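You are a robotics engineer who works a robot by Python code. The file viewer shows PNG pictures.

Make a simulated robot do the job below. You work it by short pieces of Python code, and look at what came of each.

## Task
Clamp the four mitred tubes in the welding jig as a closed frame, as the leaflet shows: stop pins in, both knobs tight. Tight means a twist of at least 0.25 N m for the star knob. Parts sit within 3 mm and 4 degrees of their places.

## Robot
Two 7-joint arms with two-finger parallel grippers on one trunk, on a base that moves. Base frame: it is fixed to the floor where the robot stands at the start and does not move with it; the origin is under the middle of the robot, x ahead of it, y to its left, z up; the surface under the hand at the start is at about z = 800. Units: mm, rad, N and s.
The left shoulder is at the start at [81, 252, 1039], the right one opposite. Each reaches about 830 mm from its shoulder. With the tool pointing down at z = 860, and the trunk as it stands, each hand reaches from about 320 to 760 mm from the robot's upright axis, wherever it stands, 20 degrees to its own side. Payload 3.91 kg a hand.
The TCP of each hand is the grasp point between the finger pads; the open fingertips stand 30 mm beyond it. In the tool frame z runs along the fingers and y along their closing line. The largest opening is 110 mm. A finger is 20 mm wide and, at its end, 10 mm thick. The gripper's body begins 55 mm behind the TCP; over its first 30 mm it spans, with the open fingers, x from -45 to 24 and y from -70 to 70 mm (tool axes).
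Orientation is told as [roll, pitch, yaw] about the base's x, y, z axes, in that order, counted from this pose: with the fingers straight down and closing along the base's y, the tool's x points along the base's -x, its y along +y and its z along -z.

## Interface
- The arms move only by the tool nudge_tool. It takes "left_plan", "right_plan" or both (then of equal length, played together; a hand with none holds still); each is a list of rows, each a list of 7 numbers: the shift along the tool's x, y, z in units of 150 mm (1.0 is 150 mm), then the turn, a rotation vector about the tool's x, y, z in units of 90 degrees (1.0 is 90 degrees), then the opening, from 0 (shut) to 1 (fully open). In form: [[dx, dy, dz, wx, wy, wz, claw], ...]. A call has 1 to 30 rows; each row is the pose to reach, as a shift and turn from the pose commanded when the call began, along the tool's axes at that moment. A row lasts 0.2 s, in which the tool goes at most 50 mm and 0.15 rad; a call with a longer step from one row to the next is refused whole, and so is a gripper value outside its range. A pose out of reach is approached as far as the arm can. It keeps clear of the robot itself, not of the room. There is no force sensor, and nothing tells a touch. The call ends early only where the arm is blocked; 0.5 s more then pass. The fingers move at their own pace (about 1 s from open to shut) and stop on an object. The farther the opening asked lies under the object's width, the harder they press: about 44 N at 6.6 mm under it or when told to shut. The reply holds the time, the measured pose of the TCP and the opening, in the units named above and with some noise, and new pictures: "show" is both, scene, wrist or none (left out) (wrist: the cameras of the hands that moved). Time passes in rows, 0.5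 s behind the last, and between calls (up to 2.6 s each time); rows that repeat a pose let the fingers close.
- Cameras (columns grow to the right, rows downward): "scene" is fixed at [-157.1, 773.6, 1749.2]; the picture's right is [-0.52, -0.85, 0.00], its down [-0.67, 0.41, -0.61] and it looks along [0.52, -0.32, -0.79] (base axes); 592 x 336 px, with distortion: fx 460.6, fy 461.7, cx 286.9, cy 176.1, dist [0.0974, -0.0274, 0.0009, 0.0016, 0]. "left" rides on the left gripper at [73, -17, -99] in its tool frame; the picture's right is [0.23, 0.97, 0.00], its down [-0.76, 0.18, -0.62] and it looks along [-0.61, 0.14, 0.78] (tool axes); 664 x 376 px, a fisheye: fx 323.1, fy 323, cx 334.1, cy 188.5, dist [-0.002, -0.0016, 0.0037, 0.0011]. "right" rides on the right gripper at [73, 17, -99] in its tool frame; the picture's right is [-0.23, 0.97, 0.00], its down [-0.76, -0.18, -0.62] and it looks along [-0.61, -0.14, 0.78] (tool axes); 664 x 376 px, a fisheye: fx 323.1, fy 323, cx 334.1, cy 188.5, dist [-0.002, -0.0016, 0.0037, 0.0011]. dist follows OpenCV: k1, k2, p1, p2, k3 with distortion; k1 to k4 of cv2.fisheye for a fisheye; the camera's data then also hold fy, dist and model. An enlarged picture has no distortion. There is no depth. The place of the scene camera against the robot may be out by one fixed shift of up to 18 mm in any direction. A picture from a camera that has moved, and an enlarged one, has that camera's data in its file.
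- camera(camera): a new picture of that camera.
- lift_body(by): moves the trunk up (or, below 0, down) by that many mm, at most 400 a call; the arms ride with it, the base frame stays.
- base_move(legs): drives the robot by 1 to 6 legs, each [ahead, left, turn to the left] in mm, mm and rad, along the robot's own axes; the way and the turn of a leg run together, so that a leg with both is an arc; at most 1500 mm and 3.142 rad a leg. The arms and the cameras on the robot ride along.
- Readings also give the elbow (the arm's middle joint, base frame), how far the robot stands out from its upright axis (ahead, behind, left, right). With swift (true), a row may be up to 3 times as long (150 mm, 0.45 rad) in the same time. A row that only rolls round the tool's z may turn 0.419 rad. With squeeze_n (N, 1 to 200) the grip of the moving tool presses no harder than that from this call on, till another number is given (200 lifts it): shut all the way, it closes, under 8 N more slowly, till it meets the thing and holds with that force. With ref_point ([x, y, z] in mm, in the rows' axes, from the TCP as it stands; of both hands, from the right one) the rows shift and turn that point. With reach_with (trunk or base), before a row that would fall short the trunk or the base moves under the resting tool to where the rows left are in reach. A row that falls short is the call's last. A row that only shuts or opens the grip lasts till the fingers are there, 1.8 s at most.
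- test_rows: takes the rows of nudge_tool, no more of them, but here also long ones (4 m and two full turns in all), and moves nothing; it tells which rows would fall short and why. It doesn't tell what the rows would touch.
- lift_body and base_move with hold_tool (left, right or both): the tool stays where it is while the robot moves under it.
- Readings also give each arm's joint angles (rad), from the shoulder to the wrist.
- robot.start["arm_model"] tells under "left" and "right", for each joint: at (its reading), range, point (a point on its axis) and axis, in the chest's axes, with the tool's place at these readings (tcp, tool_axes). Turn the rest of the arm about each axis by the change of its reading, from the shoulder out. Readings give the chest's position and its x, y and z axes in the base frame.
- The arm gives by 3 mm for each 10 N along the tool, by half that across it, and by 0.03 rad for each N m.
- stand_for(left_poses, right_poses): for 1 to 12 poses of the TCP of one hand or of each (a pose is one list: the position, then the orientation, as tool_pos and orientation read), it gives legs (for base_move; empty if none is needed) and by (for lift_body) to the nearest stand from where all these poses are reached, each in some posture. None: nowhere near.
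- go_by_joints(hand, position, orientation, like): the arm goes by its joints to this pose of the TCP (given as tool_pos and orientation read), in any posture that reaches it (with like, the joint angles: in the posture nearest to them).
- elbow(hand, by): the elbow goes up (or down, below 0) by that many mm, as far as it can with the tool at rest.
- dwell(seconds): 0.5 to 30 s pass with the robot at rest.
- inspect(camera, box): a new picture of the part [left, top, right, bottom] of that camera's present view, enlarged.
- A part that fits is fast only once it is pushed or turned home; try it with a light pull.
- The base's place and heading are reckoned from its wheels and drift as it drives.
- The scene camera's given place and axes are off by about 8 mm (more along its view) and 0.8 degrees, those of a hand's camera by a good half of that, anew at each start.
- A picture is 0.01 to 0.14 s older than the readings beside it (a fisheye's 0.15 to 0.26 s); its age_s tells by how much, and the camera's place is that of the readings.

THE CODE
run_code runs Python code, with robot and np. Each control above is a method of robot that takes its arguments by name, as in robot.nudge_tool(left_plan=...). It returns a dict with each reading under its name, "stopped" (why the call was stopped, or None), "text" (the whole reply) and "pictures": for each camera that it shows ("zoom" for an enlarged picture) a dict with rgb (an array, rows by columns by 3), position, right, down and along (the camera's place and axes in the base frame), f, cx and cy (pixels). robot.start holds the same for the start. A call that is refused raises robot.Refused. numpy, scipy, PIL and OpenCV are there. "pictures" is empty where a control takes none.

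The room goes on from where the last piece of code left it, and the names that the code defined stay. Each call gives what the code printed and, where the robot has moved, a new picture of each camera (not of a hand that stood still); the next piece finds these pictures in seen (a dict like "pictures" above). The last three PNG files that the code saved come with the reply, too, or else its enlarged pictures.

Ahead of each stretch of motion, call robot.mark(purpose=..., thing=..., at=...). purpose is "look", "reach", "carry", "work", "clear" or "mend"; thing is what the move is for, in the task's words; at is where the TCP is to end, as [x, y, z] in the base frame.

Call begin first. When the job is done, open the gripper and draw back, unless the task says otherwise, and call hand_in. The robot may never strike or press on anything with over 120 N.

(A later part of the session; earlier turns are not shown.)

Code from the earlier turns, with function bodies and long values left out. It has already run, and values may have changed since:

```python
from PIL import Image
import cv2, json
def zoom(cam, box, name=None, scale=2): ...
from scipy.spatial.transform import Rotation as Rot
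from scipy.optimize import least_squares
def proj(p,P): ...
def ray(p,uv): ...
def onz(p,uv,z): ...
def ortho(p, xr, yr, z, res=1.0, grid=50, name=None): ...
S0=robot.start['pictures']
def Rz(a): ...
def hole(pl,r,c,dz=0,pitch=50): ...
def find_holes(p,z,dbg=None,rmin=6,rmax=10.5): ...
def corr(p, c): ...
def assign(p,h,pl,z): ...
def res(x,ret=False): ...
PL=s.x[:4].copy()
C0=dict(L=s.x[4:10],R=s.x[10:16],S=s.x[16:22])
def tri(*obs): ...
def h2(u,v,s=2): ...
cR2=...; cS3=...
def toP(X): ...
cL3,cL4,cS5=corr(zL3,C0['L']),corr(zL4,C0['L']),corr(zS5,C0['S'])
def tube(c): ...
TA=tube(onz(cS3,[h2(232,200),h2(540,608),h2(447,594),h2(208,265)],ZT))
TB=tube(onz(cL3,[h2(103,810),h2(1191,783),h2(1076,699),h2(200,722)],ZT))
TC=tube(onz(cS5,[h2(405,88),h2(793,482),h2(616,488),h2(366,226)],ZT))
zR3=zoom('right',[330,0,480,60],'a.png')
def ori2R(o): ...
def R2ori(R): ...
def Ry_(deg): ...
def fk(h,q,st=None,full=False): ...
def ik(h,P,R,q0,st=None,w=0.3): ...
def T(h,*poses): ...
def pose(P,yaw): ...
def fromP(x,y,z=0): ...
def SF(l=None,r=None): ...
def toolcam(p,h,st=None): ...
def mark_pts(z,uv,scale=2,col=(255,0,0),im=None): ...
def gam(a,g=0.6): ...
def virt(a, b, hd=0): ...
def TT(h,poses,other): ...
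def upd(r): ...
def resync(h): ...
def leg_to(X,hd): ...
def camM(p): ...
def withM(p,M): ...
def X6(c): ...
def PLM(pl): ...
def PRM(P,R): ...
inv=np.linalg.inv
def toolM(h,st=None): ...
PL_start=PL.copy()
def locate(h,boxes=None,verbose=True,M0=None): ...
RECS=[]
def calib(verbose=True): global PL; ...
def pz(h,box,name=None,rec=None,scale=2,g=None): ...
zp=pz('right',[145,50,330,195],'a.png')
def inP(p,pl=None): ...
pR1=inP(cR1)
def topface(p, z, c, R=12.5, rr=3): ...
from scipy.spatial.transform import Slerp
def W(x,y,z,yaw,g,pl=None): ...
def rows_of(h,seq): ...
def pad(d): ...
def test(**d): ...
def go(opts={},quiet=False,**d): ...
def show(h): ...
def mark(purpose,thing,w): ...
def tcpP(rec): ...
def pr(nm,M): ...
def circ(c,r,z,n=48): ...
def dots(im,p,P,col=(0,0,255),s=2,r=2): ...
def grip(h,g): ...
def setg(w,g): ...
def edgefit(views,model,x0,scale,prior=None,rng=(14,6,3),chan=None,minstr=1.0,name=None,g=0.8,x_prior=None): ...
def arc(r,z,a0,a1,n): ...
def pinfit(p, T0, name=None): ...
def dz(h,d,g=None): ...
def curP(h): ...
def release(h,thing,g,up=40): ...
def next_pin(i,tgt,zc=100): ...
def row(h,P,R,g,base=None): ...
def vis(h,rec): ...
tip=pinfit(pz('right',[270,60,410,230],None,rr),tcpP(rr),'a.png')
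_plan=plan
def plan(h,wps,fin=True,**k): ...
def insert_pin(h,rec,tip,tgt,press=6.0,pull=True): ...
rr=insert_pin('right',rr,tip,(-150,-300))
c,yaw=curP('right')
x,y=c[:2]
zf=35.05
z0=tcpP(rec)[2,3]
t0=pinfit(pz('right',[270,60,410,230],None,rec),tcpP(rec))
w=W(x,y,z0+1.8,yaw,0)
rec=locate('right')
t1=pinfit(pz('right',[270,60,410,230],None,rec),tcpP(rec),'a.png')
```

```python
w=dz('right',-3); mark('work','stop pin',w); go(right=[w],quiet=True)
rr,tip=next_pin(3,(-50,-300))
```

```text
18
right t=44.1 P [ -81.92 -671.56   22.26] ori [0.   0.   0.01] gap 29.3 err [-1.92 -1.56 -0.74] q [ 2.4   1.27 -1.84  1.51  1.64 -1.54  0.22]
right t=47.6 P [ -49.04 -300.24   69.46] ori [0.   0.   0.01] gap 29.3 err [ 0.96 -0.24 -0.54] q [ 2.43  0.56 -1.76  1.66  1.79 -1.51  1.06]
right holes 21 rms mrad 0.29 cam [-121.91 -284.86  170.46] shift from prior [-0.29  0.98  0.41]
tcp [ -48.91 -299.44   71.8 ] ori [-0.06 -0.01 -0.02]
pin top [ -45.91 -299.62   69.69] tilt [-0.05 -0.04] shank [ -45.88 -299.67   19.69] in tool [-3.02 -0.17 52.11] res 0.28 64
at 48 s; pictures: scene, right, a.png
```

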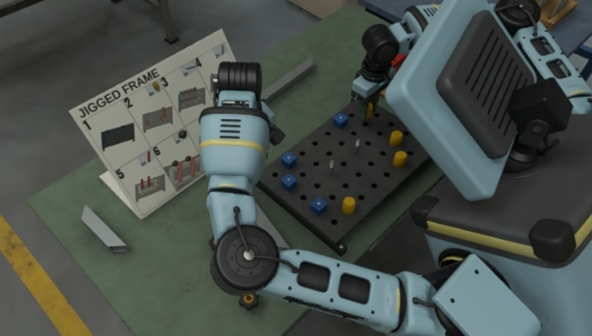

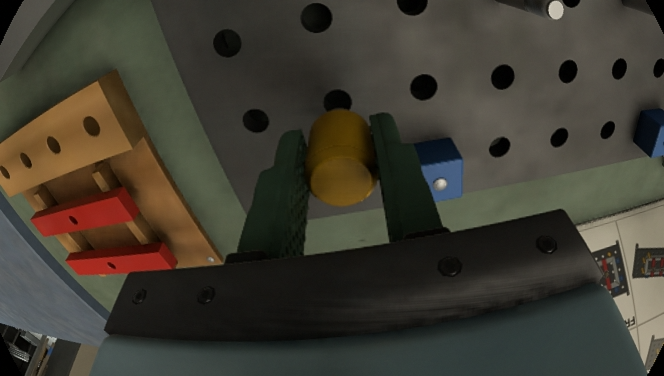

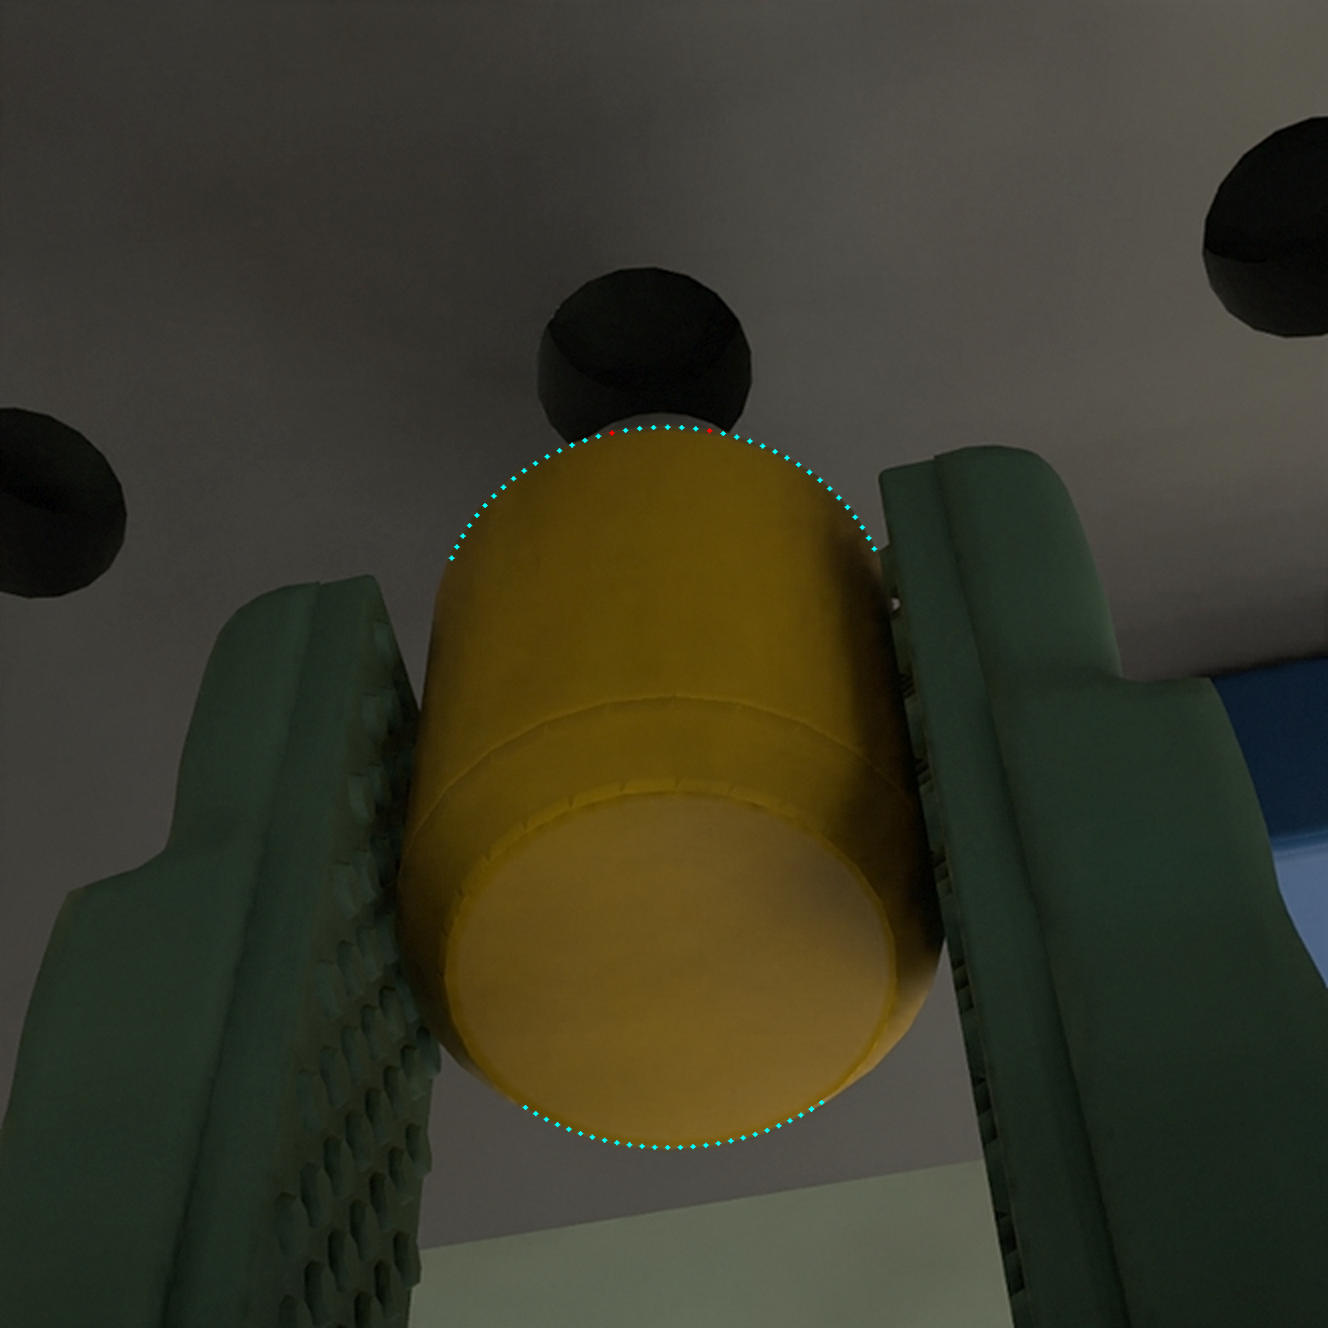

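```python
rr=insert_pin('right',rr,tip,(-50,-300),press=5,pull=False)
# the left camera meanwhile, at rest over the first long tube
rl=locate('left'); pr('left tcp',tcpP(rl))
zA1=pz('left',[270,0,390,170],'b.png',rl)
```

```text
right t=49.4 P [ -53.22 -301.43   36.56] ori [ 0.06 -0.29 -0.1 ] gap 29.3 err [-0.49 -1.7   4.45] q [ 2.38  0.58 -1.79  1.7   1.74 -1.45  1.09]
right holes 20 rms mrad 0.47 cam [-126.54 -285.7   135.22] shift from prior [-1.09  1.1   0.37]
wanted -52.72354951432592 -299.72705656713026 37.112197178173375
tcp [ -52.9  -300.18   37.01] ori [-0.   -0.38 -0.04]
pin top [ -50.09 -300.29   35.19] tilt [-0.06 -0.4 ] shank [ -49.74 -300.34  -14.81] in tool [-2.82 -0.16 51.84] res 0.25 65
left holes 30 rms mrad 0.36 cam [-111.23  103.1   293.46] shift from prior [0.83 0.53 0.04]
left tcp [-38.38 107.51 200.99] ori [ -0.05   0.14 -11.41]
at 49 s; pictures: scene, right, a.png, b.png
```

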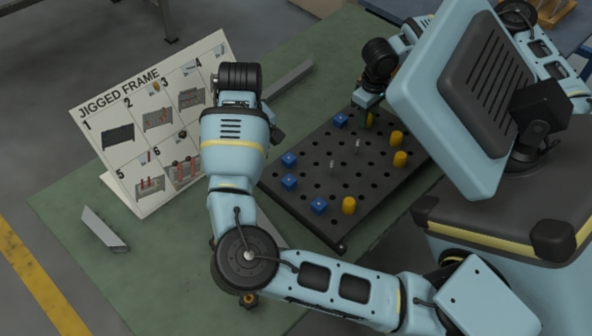

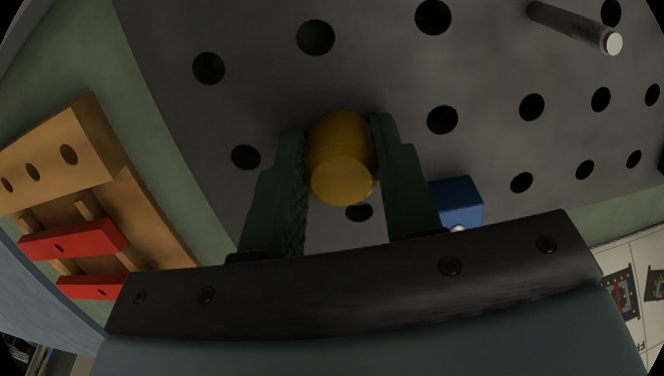

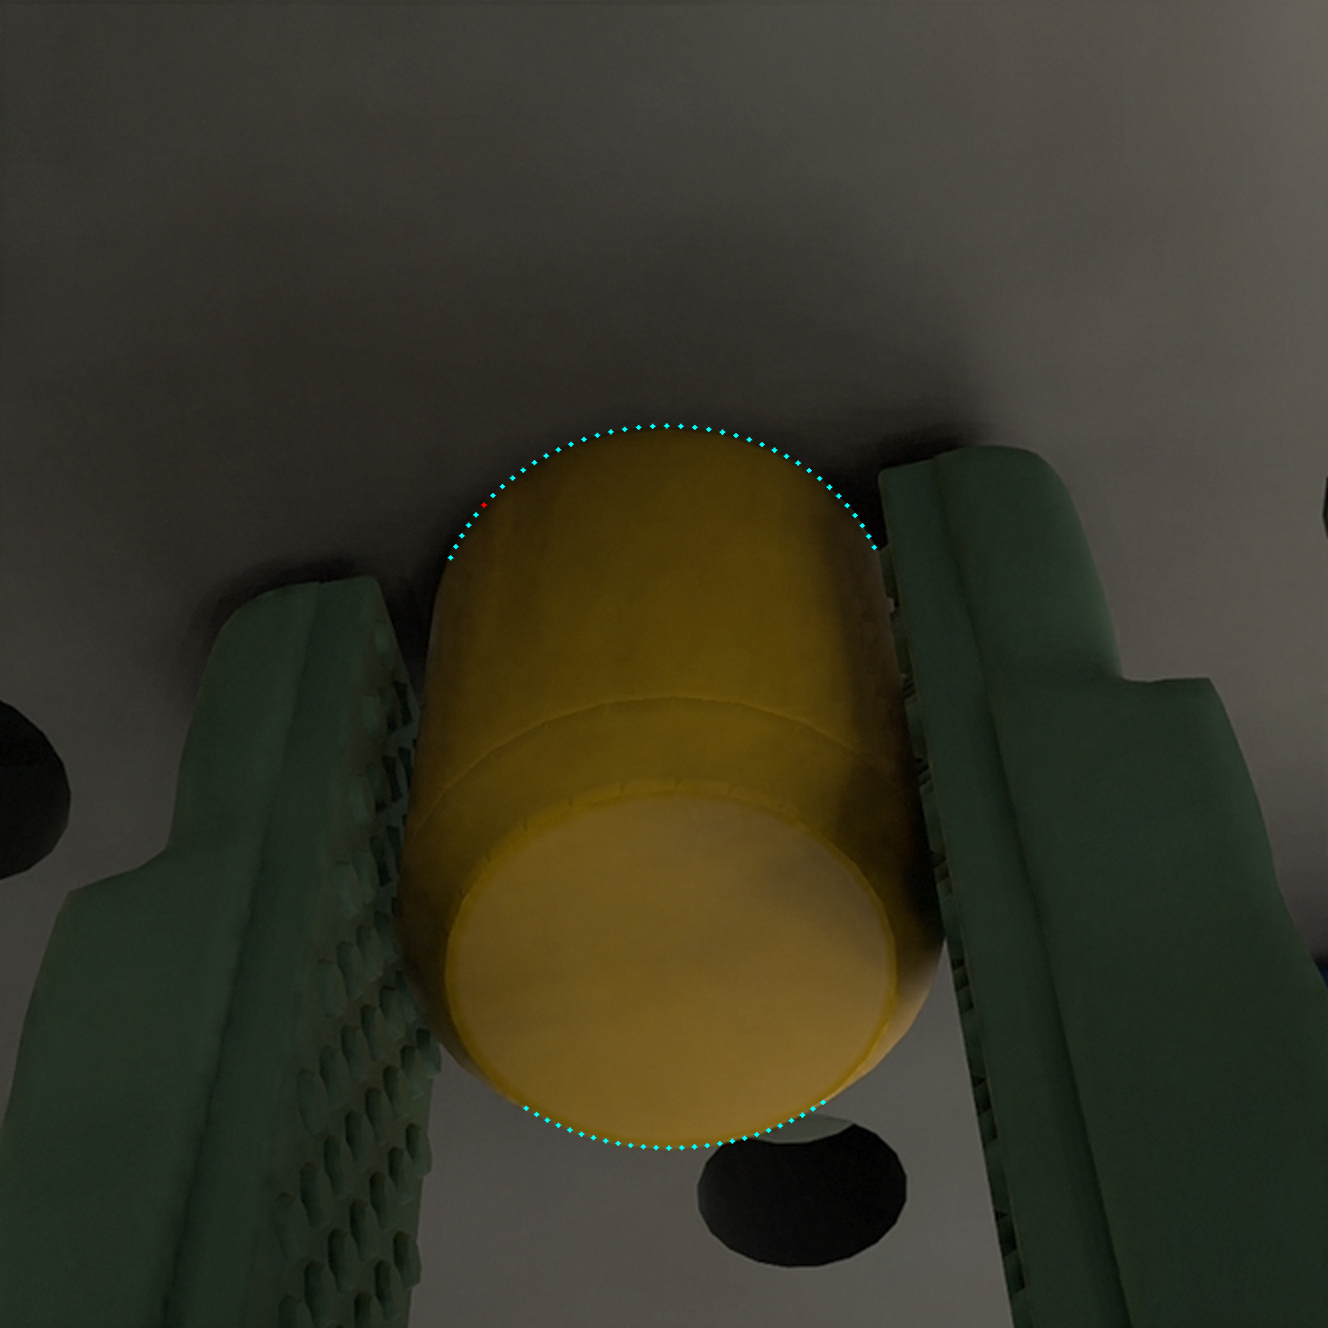

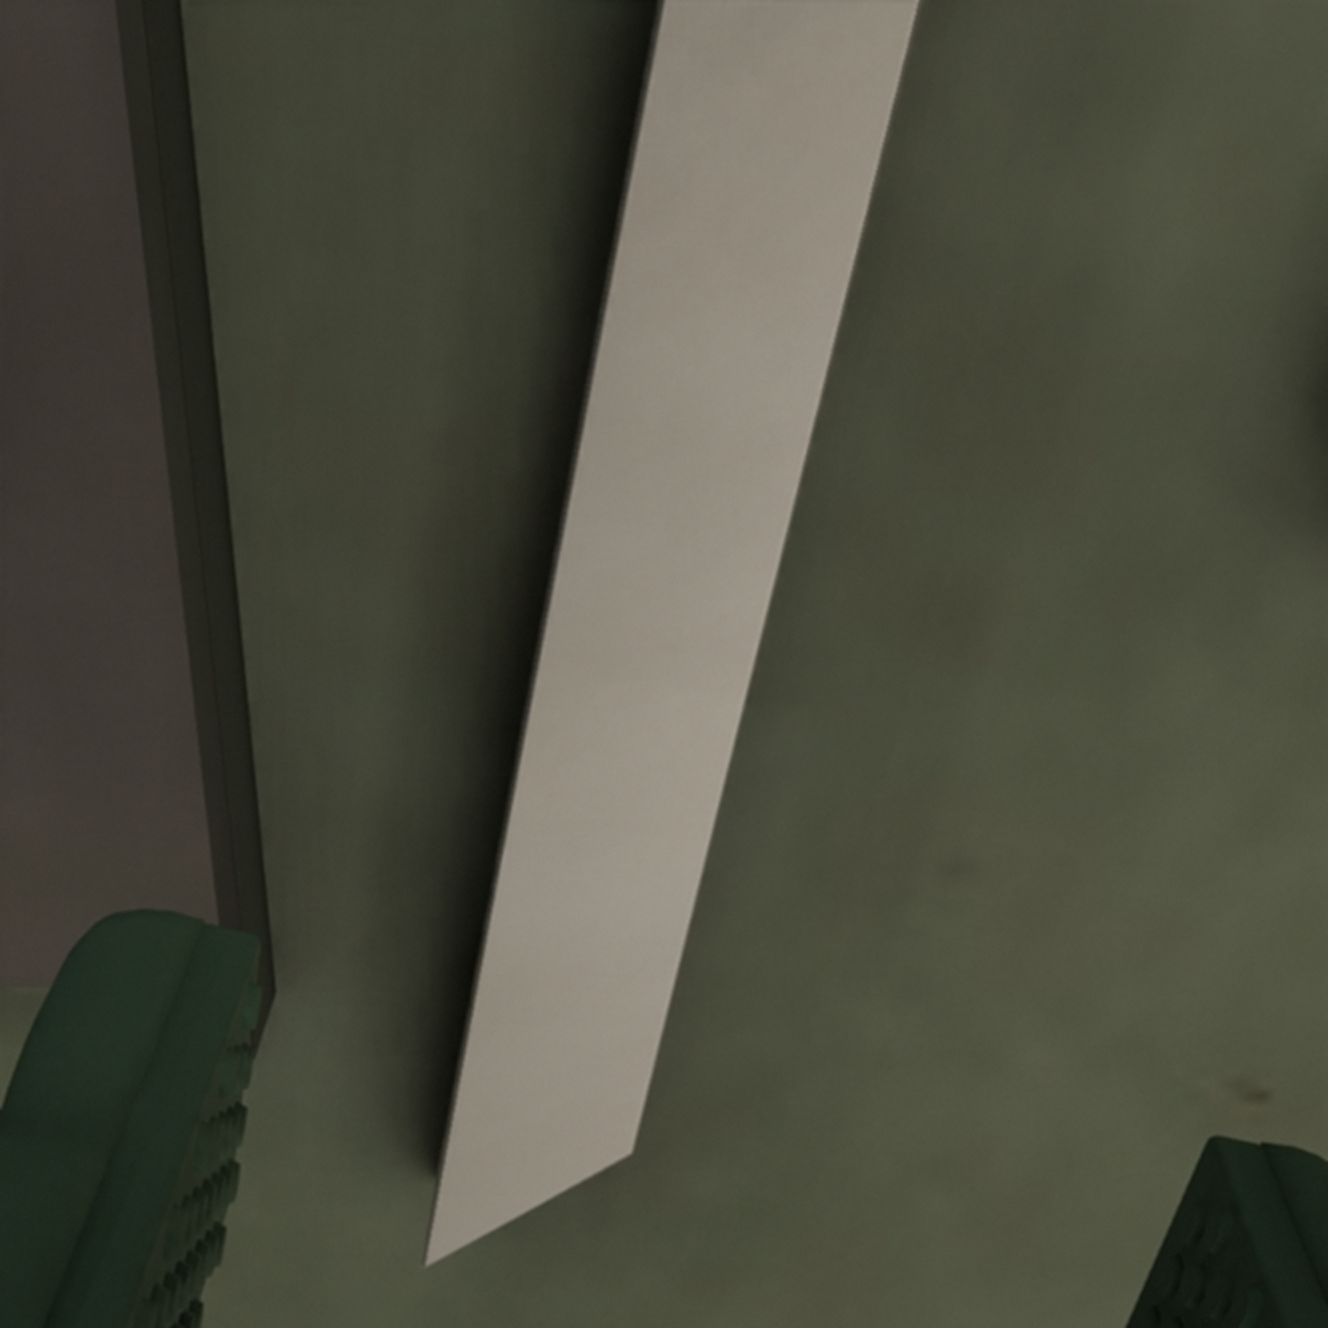

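```python
def tube_corners(x):
    cx,cy,z,a,L,w=x[:6]; n=np.array([np.cos(a),np.sin(a),0]); u=np.array([-np.sin(a),np.cos(a),0]); c=np.array([cx,cy,z])
    return np.array([c+u*L/2+n*w/2,c-u*L/2+n*w/2,c-u*(L/2-w)-n*w/2,c+u*(L/2-w)-n*w/2])
def tube_model(x,p):
    C=tube_corners(x); P=[];Tn=[]
    for i,k in zip(range(4),(40,16,32,16)):
        a,b=C[i],C[(i+1)%4]; t=np.linspace(0.06,0.94,k)[:,None]; P.append(a+(b-a)*t); Tn.append(np.tile((b-a)/np.linalg.norm(b-a),(k,1)))
    return np.vstack(P),np.vstack(Tn)
def fit_tube(views,x0,name=None,prior=(5,5,.5,.05,3,.5),rng=(12,6,3),xp=None):
    x,e,n=edgefit(views,tube_model,x0,[1,1,1,.01,1,1],prior=prior,name=name,rng=rng,x_prior=xp)
    print('tube c',x[:3],'normal deg %.2f L %.2f w %.2f'%(np.degrees(x[3]),x[4],x[5]),'res %.2f'%e,n); return x
def t0(Tt,L):
    c=Rz(-PL_start[3])@(np.r_[Tt[0],830]-PL_start[:3]); return [c[0],c[1],-10,Tt[1]-PL_start[3],L,30]
zA2=pz('left',[200,0,460,60],None,rl)
XA=fit_tube([zA1,zA2,inP(cL4),inP(cS3)],t0(TA,268),'a.png',prior=(5,5,3,.05,3,2))
XB=fit_tube([inP(cL3)],t0(TB,268),'b.png',prior=(5,5,.1,.05,3,2))
XC=fit_tube([inP(cS5)],t0(TC,168),None,prior=(5,5,.1,.05,3,2))
XD=fit_tube([inP(cR2),pR1,zp,inP(corr(zR3,C0['R']))],t0((np.array([386.9,-112.5]),np.radians(23.5)),168),'c.png',prior=(5,5,.1,.05,3,2))
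```

```text
tube c [-38.2  106.58 -10.86] normal deg -101.49 L 268.24 w 29.55 res 0.22 338
tube c [ 248.47 -289.98  -10.  ] normal deg 2.16 L 268.34 w 29.88 res 0.04 104
tube c [180.85 392.99 -10.  ] normal deg -87.86 L 167.51 w 29.33 res 0.01 104
tube c [-188.34 -495.97   -9.59] normal deg 10.80 L 166.77 w 29.13 res 0.18 179
at 49 s; pictures: b.png
```

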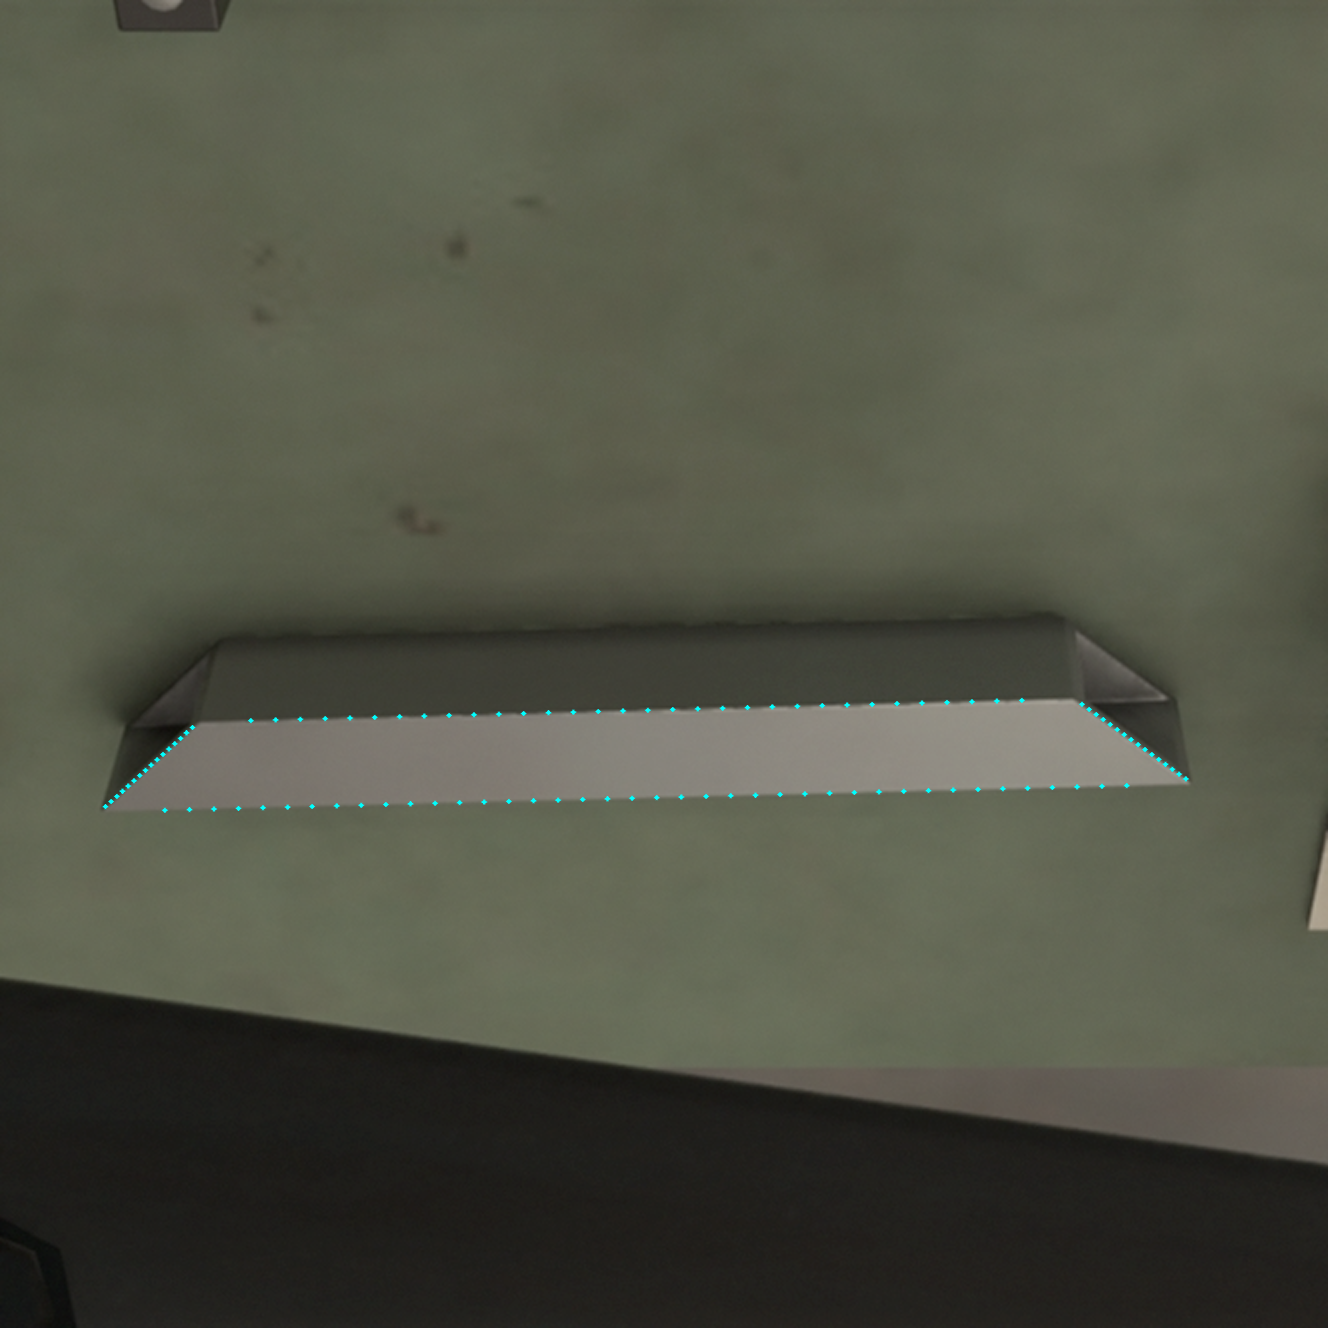

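```python
vis('left',rl)
c,yaw=curP('right')
mark('clear','stop pin',grip('right',46)); go(right=[dz('right',3,46)],quiet=True)
yA=np.degrees(XA[3])+90
wl=W(XA[0],XA[1],-5,yA,52)
sr=plan('right',[W(c[0],c[1],110,0,50),W(-60,-440,200,90,52)],astep=0.14)
sl=plan('left',[wl],n=len(sr)-1)
print(len(sr),test(right=sr,left=sl))
mark('reach','long mitred tube',wl)
go(right=sr+[sr[-1]],left=sl+[sl[-1]]*(len(sr)-len(sl))+[setg(wl,0)])
rl=locate('left'); pr('left tcp',tcpP(rl))
rr=locate('right'); pr('right tcp',tcpP(rr))
zA3=pz('left',[200,0,460,220],'a.png',rl,g=.8)
```

```text
16 every row is in reach
right t=53.9 P [ -61.23 -441.66  198.16] ori [ 0.23 -0.29 89.62] gap 51.4 err [-1.23 -1.66 -1.84] q [ 2.53  0.85 -1.54  1.6   1.84 -1.86 -0.77]
left t=53.9 P [-38.64 105.06  -6.04] ori [  0.11  -0.11 -11.45] gap 29.5 err [-0.43 -1.52 -1.04] q [ 2.16  0.81 -1.64  1.69  1.57 -1.51  0.69]
few holes 2
Traceback (most recent call last):
  File "code37", line 12, in <module>
    rl=locate('left'); pr('left tcp',tcpP(rl))
                                     ~~~~^^^^
  File "code21", line 2, in tcpP
    def tcpP(rec): return rec['M']@inv(XH[rec['h']])
                          ~~~^^^^^
TypeError: 'NoneType' object is not subscriptable
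at 54 s; pictures: scene, right, left, 270_zoom.png
```

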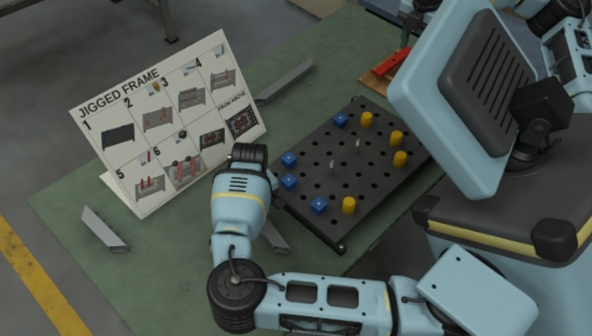

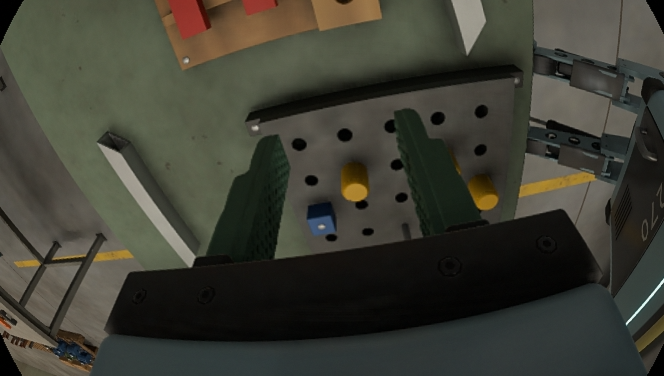

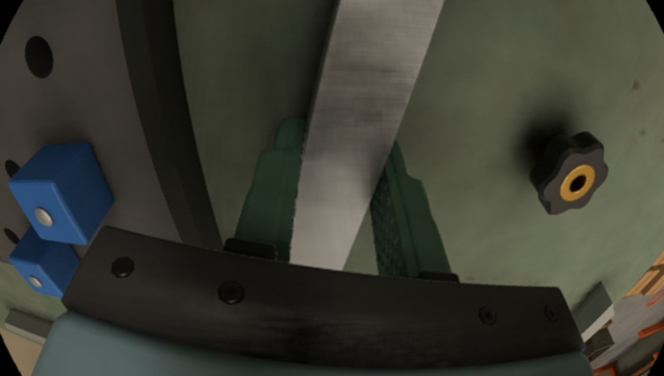

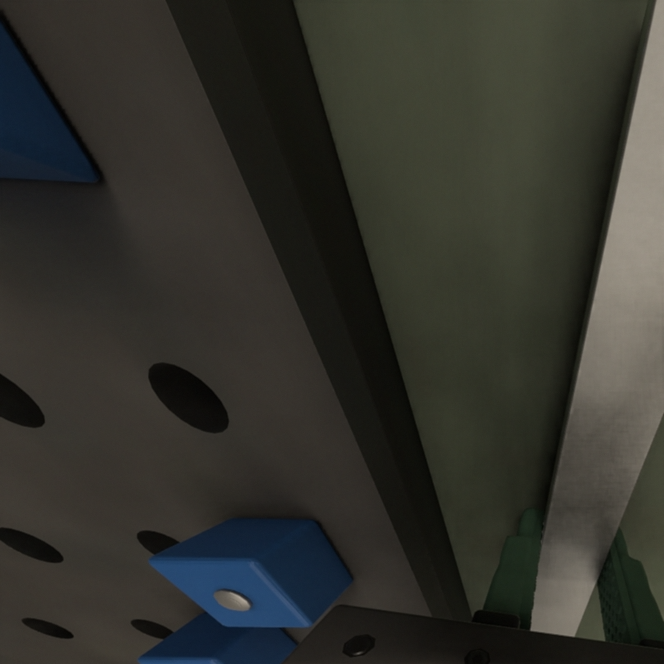

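```python
w=W(-167.5,-150,74,-90,0)
s=plan('left',[W(XA[0],XA[1],105,yA,0),W(-167.5,-150,105,-90,0),w],blend=28,step=38,astep=0.12)
print(len(s),test(left=s+[W(-169,-150,34,-90,0)]))
mark('carry','long mitred tube',w)
go(left=s)
rl=locate('left'); pr('left tcp',tcpP(rl))
rr=locate('right'); pr('right tcp',tcpP(rr))
rs=locate('scene')
```

```text
18 every row is in reach
left t=58.1 P [-166.89 -151.13   73.66] ori [  0.4    0.17 -89.71] gap 29.5 err [ 0.61 -1.13 -0.34] q [ 2.29  0.25 -1.51  1.86  1.72 -1.63  0.06]
left holes 10 rms mrad 0.07 cam [-186.93  -80.27  165.71] shift from prior [-1.45 -0.26 -0.  ]
left tcp [-167.21 -150.95   73.56] ori [  0.39   0.01 -89.77]
right holes 12 rms mrad 0.12 cam [ -76.07 -515.27  295.91] shift from prior [-1.1   0.56 -0.24]
right tcp [ -62.05 -441.6   197.66] ori [ 0.13 -0.37 90.15]
scene holes 4 rms mrad 0.00 cam [-538.26  485.05  925.56] shift from prior [-2.93 -3.89  3.19]
at 58 s; pictures: scene, left, 278_zoom.png, 279_zoom.png, 281_zoom.png
```

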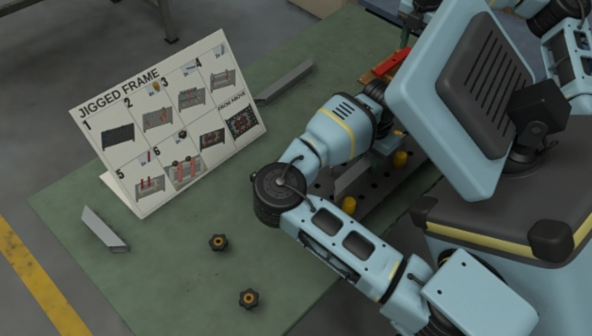

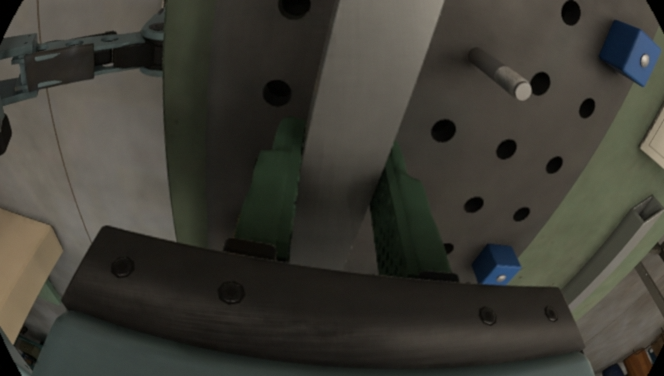

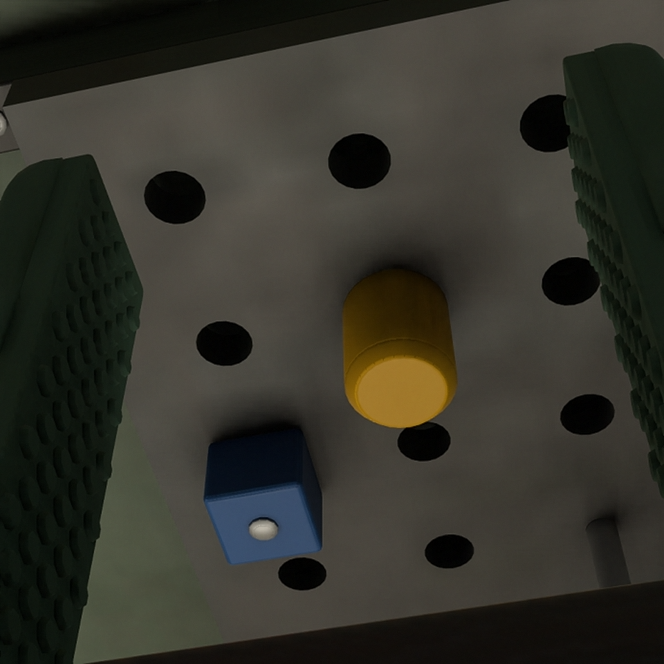

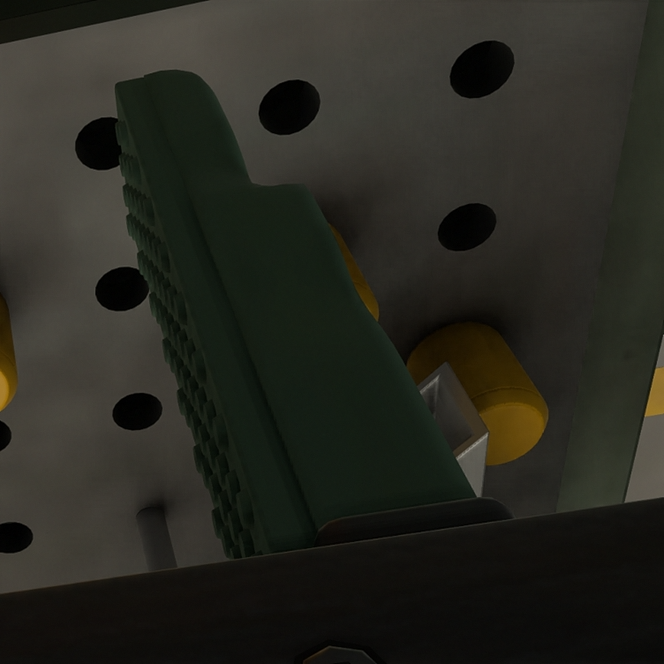

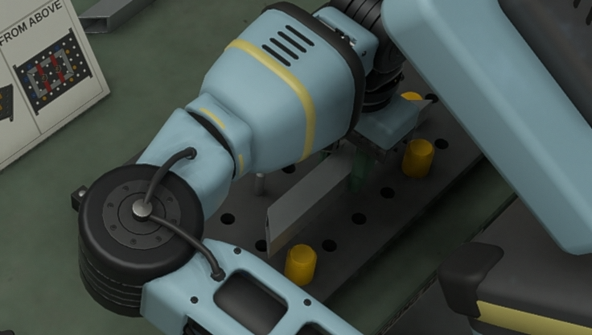

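```python
MS=inv(PLM(PL_start))@camM(S0['scene'])@X6(C0['S'])
def sz(P,half=30,name=None):
    c=proj(withM(S0['scene'],MS),P)[0]; return withM(zoom('scene',[c[0]-half,c[1]-half*.57,c[0]+half,c[1]+half*.57],name),MS)
def hz(h,rec,P,half=40):
    c=proj(withM(rec['full'],rec['M']),P)[0]; H,W_=rec['full']['rgb'].shape[:2]
    b=[max(0,c[0]-half),max(0,c[1]-half),min(W_,c[0]+half),min(H,c[1]+half)]
    return pz(h,b,None,rec)
def tube6(x,L,w=29.8):
    # x: top-face centre, normal angle, tilt about normal, tilt about length
    R=Rz(x[3])@Rot.from_rotvec([x[4],x[5],0]).as_matrix()
    C=np.array([[w/2,L/2-0.1,0],[w/2,-L/2+0.1,0],[-w/2,-L/2+w+.1,0],[-w/2,L/2-w-.1,0]])
    return np.vstack([C,C-[0,0,30]])@R.T+x[:3]
def held_model(L):
    def m(x,p):
        C=tube6(x,L); P=[];Tn=[]
        for i,j,k in ((0,1,90),(1,2,14),(2,3,70),(3,0,14),(0,4,8),(1,5,8)):
            a,b=C[i],C[j]; t=np.linspace(0.05,0.95,k)[:,None]; P.append(a+(b-a)*t); Tn.append(np.tile((b-a)/np.linalg.norm(b-a),(k,1)))
        return np.vstack(P),np.vstack(Tn)
    return m
def fit_held(views,x0,L,name=None,prior=(1.5,1.5,1,.01,.005,.005),rng=(12,6,3),minstr=1.5):
    x,e,n=edgefit(views,held_model(L),x0,[1,1,1,.01,.01,.01],prior=prior,name=name,rng=rng,minstr=minstr)
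    print('tube top',x[:3],'normal %.2f tilt'%np.degrees(x[3]),np.degrees(x[4:]),'res %.2f'%e,n); return x
Tm=tcpP(rl)
x0=np.r_[Tm[:3,3]+[0,0,-4.5],np.radians(-179.77),0,0]
v1=pz('left',[240,0,470,200],None,rl); v2=sz([-167,-30,60],28); v3=hz('right',rr,[-180,-280,60],25)
xa=fit_held([v1,v2,v3],x0,268.3,'held.png')
Image.open('held.png').save('a.png')
```

```text
tube top [-166.8  -152.04   68.75] normal -179.76 tilt [ 0.25 -1.86] res 0.46 131
at 58 s; pictures: held.png, a.png
```

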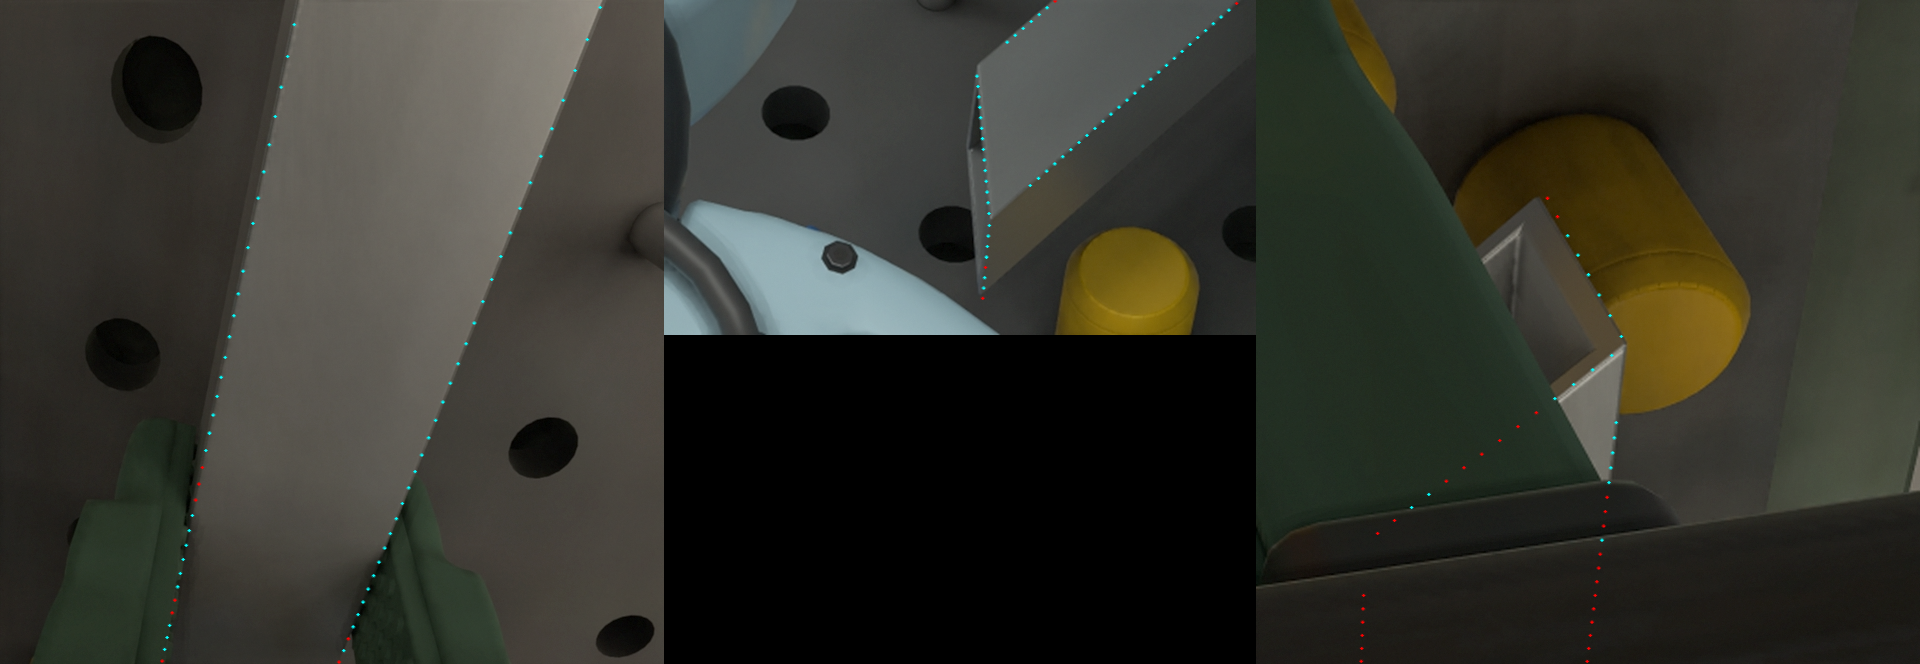

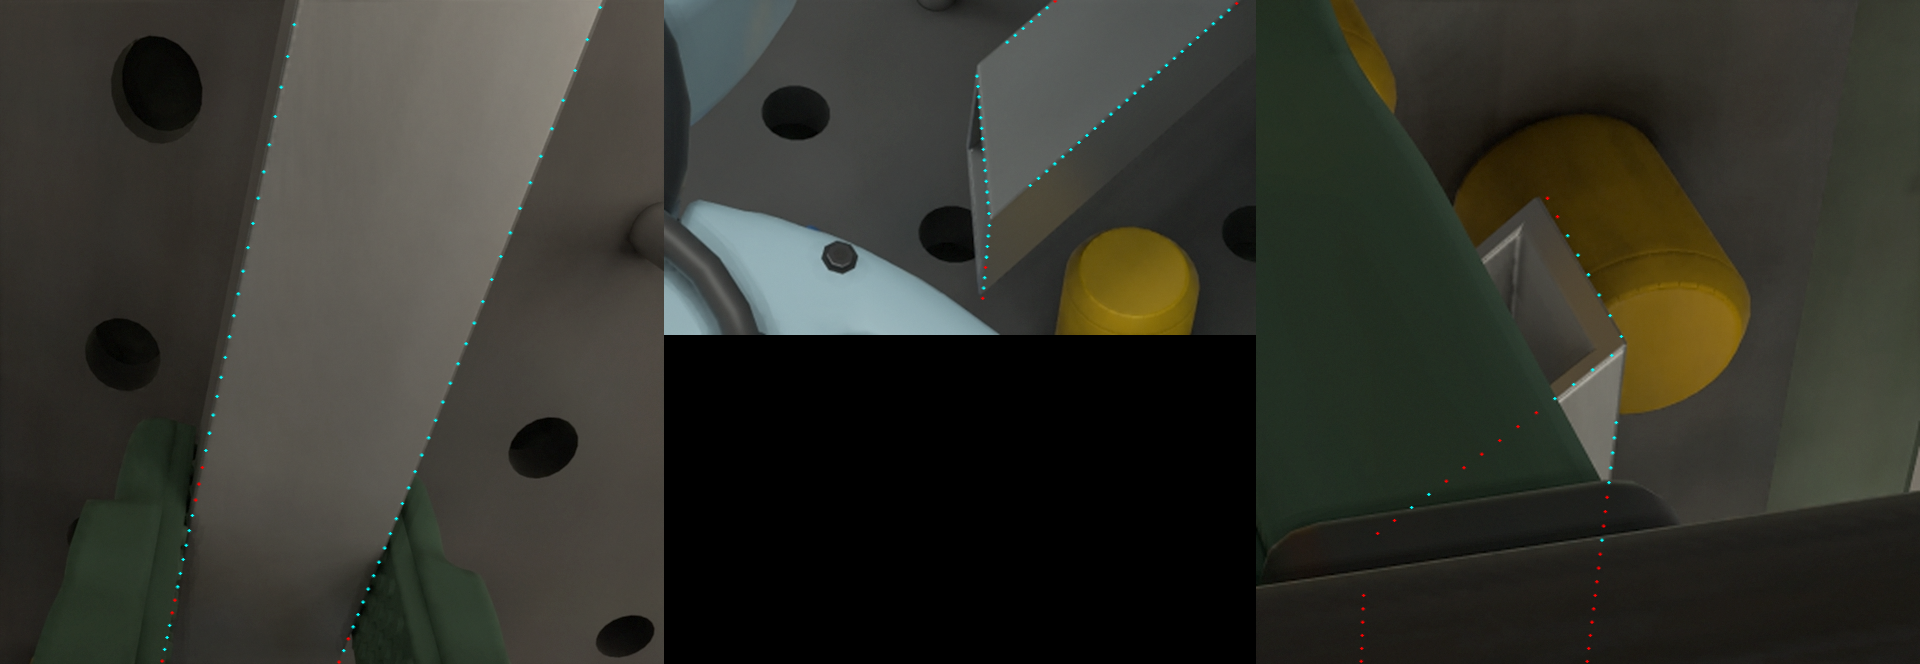

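```python
def held_model(L):
    def m(x,p):
        C=tube6(x,L+(x[7] if len(x)>7 else 0),x[6]); P=[];Tn=[]
        for i,j,k in ((0,1,90),(1,2,14),(2,3,70),(3,0,14)):
            a,b=C[i],C[j]; t=np.linspace(0.05,0.95,k)[:,None]; P.append(a+(b-a)*t); Tn.append(np.tile((b-a)/np.linalg.norm(b-a),(k,1)))
        return np.vstack(P),np.vstack(Tn)
    return m
def fit_held(views,x0,L,name=None,prior=(1.5,1.5,1,.01,.003,.0005,.3,.3),rng=(12,6,3),minstr=1.5):
    x,e,n=edgefit(views,held_model(L),np.r_[x0[:6],29.6,0],[1,1,1,.01,.01,.01,1,1],prior=prior,name=name,rng=rng,minstr=minstr)
    print('tube top',x[:3],'normal %.2f tilt'%np.degrees(x[3]),np.degrees(x[4:6]),'w,dL',x[6:],'res %.2f'%e,n); return x
import inspect as _i
_ls=least_squares
def edgefit(views,model,x0,scale,prior=None,rng=(14,6,3),minstr=1.0,name=None,g=0.8,x_prior=None):
    x=np.array(x0,float); xp=x.copy() if x_prior is None else np.array(x_prior,float)
    ims=[cv2.GaussianBlur(np.sqrt(p['rgb'].astype(np.float32)*255),(0,0),1.0) for p in views]
    for R_ in rng:
        obs=[]
        for p,im in zip(views,ims):
            P,Tn=model(x,p); uv=proj(p,P); t=proj(p,P+0.1*Tn)-uv; t/=np.linalg.norm(t,axis=1,keepdims=True)+1e-12; n=np.c_[-t[:,1],t[:,0]]
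            d=np.arange(-R_-1,R_+1.01,0.25); v=0
            for o in (-2,-1,0,1,2):
                q=np.clip(uv[:,None]+d[None,:,None]*n[:,None]+o*t[:,None],-1e4,1e4).astype(np.float32)
                v=v+cv2.remap(im,q[...,0],q[...,1],cv2.INTER_CUBIC,borderMode=cv2.BORDER_REPLICATE)/5
            gr=np.linalg.norm(v[:,8:]-v[:,:-8],axis=2)/2; dd=d[4:-4]; k=gr.argmax(1); st=gr.max(1)
            H,W_=im.shape[:2]
            ok=(st>minstr)&(k>0)&(k<len(dd)-1)&(uv[:,0]>4)&(uv[:,1]>4)&(uv[:,0]<W_-5)&(uv[:,1]<H-5)&((P-p['position'])@p['along']>1)
            obs.append((p,ok,uv+dd[k][:,None]*n,n))
        fs=max(0.7,R_/5)
        def f(x,raw=False):
            e=np.concatenate([((proj(p,model(x,p)[0])-e)*n).sum(1)[ok] for p,ok,e,n in obs])
            if raw: return e
            e=np.sign(e)*fs*np.sqrt(np.log1p((e/fs)**2))
            return np.r_[e,2*(x-xp)/np.array(prior)] if prior is not None else e
        s=least_squares(f,x,x_scale=scale); x=s.x
    if name:
        out=[]
        for p,ok,e,n in obs:
            sc=2 if len(views)==1 else 1
            im=cv2.resize(gam(p['rgb'],g),None,fx=sc,fy=sc,interpolation=cv2.INTER_CUBIC); P=model(x,p)[0]
            uv=proj(p,P); ins=(abs(uv)<3000).all(1)&((P-p['position'])@p['along']>1)
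            if ok.any(): dots(im,p,P[ok],(0,255,255),sc,sc)
            if (~ok&ins).any(): dots(im,p,P[~ok&ins],(255,0,0),sc,sc)
            out.append(im)
        H=max(o.shape[0] for o in out); out=[np.pad(o,((0,H-o.shape[0]),(0,0),(0,0))) for o in out]
        Image.fromarray(np.hstack(out)).save(name)
    return x,np.median(abs(f(x,True))),int(sum(o[1].sum() for o in obs))
xa=fit_held([v1,v2,v3],np.r_[xa[:5],0],268.3,'a.png')
xa2=fit_held([v1,v2],np.r_[xa[:5],0],268.3)
```

```text
tube top [-166.96 -152.16   69.16] normal -179.77 tilt [ 0.24 -0.  ] w,dL [29.44  0.03] res 0.28 120
tube top [-166.96 -152.05   69.23] normal -179.73 tilt [ 0.23 -0.  ] w,dL [29.43  0.  ] res 0.34 109
at 58 s; pictures: a.png
```

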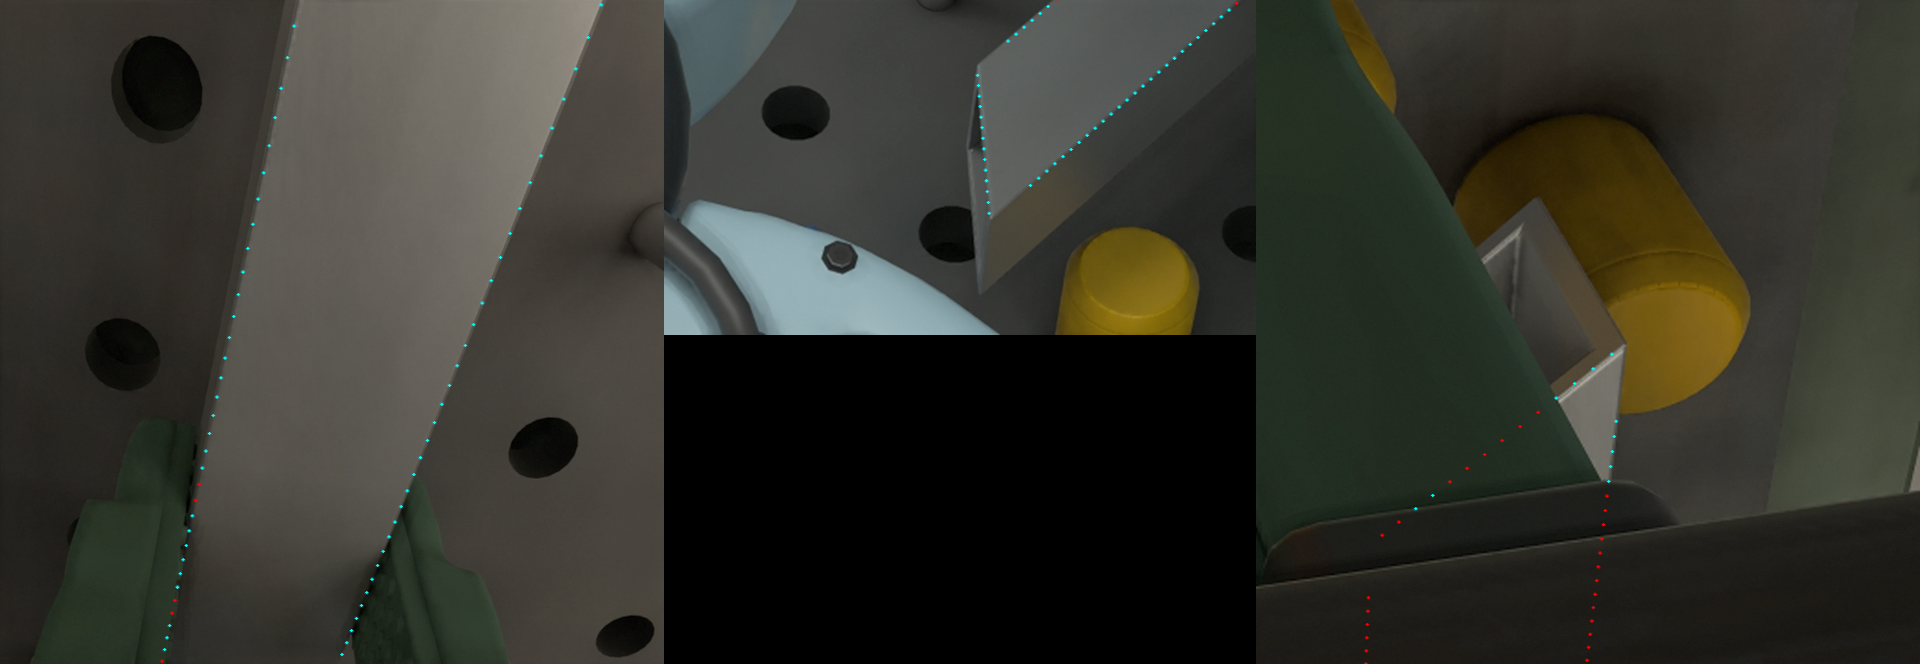

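```python
def objM(x): return PRM(x[:3],Rz(x[3])@Rot.from_rotvec([x[4],x[5],0]).as_matrix())
def via(h,rec,Mo):
    vis(h,rec); G=inv(Mo)@tcpP(rec)
    def f(x,y,z,a,g=0):
        M=PLM(PL)@PRM([x,y,z],Rz(np.radians(a)))@G; return (M[:3,3],M[:3,:3],g/110)
    return f
f=via('left',rl,objM(xa))
s=[f(-168,-150,62,180),f(-168.3,-150,50,180),f(-168.6,-150,39,180),f(-169.3,-150,32,180),f(-169.7,-150,29.2,180),f(-169.7,-150,28.8,180)]
mark('carry','long mitred tube',s[-1]); go(left=s)
rl=locate('left'); pr('left tcp',tcpP(rl)); rr=locate('right')
v1=pz('left',[240,0,470,200],None,rl); v2=sz([-167,-30,25],28); v3=hz('right',rr,[-180,-280,25],25)
xa=fit_held([v1,v2],np.r_[-169.6,-150,30,np.pi,0,0],268.3,'a.png')
```

```text
left t=59.4 P [-170.65 -149.22   33.86] ori [  0.     0.06 -90.34] gap 29.5 err [-0.71 -0.42  0.66] q [ 2.23  0.26 -1.55  1.89  1.64 -1.58  0.06]
left holes 8 rms mrad 0.08 cam [-187.82  -78.42  127.45] shift from prior [-0.27  0.59  2.33]
left tcp [-169.39 -148.79   34.8 ] ori [  0.02   0.32 -90.35]
right holes 12 rms mrad 0.11 cam [ -76.1  -515.25  296.  ] shift from prior [-0.95  0.44 -0.25]
tube top [-168.75 -149.87   28.94] normal 179.84 tilt [0.05 0.  ] w,dL [29.92  0.  ] res 0.58 116
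at 59 s; pictures: scene, left, a.png
```

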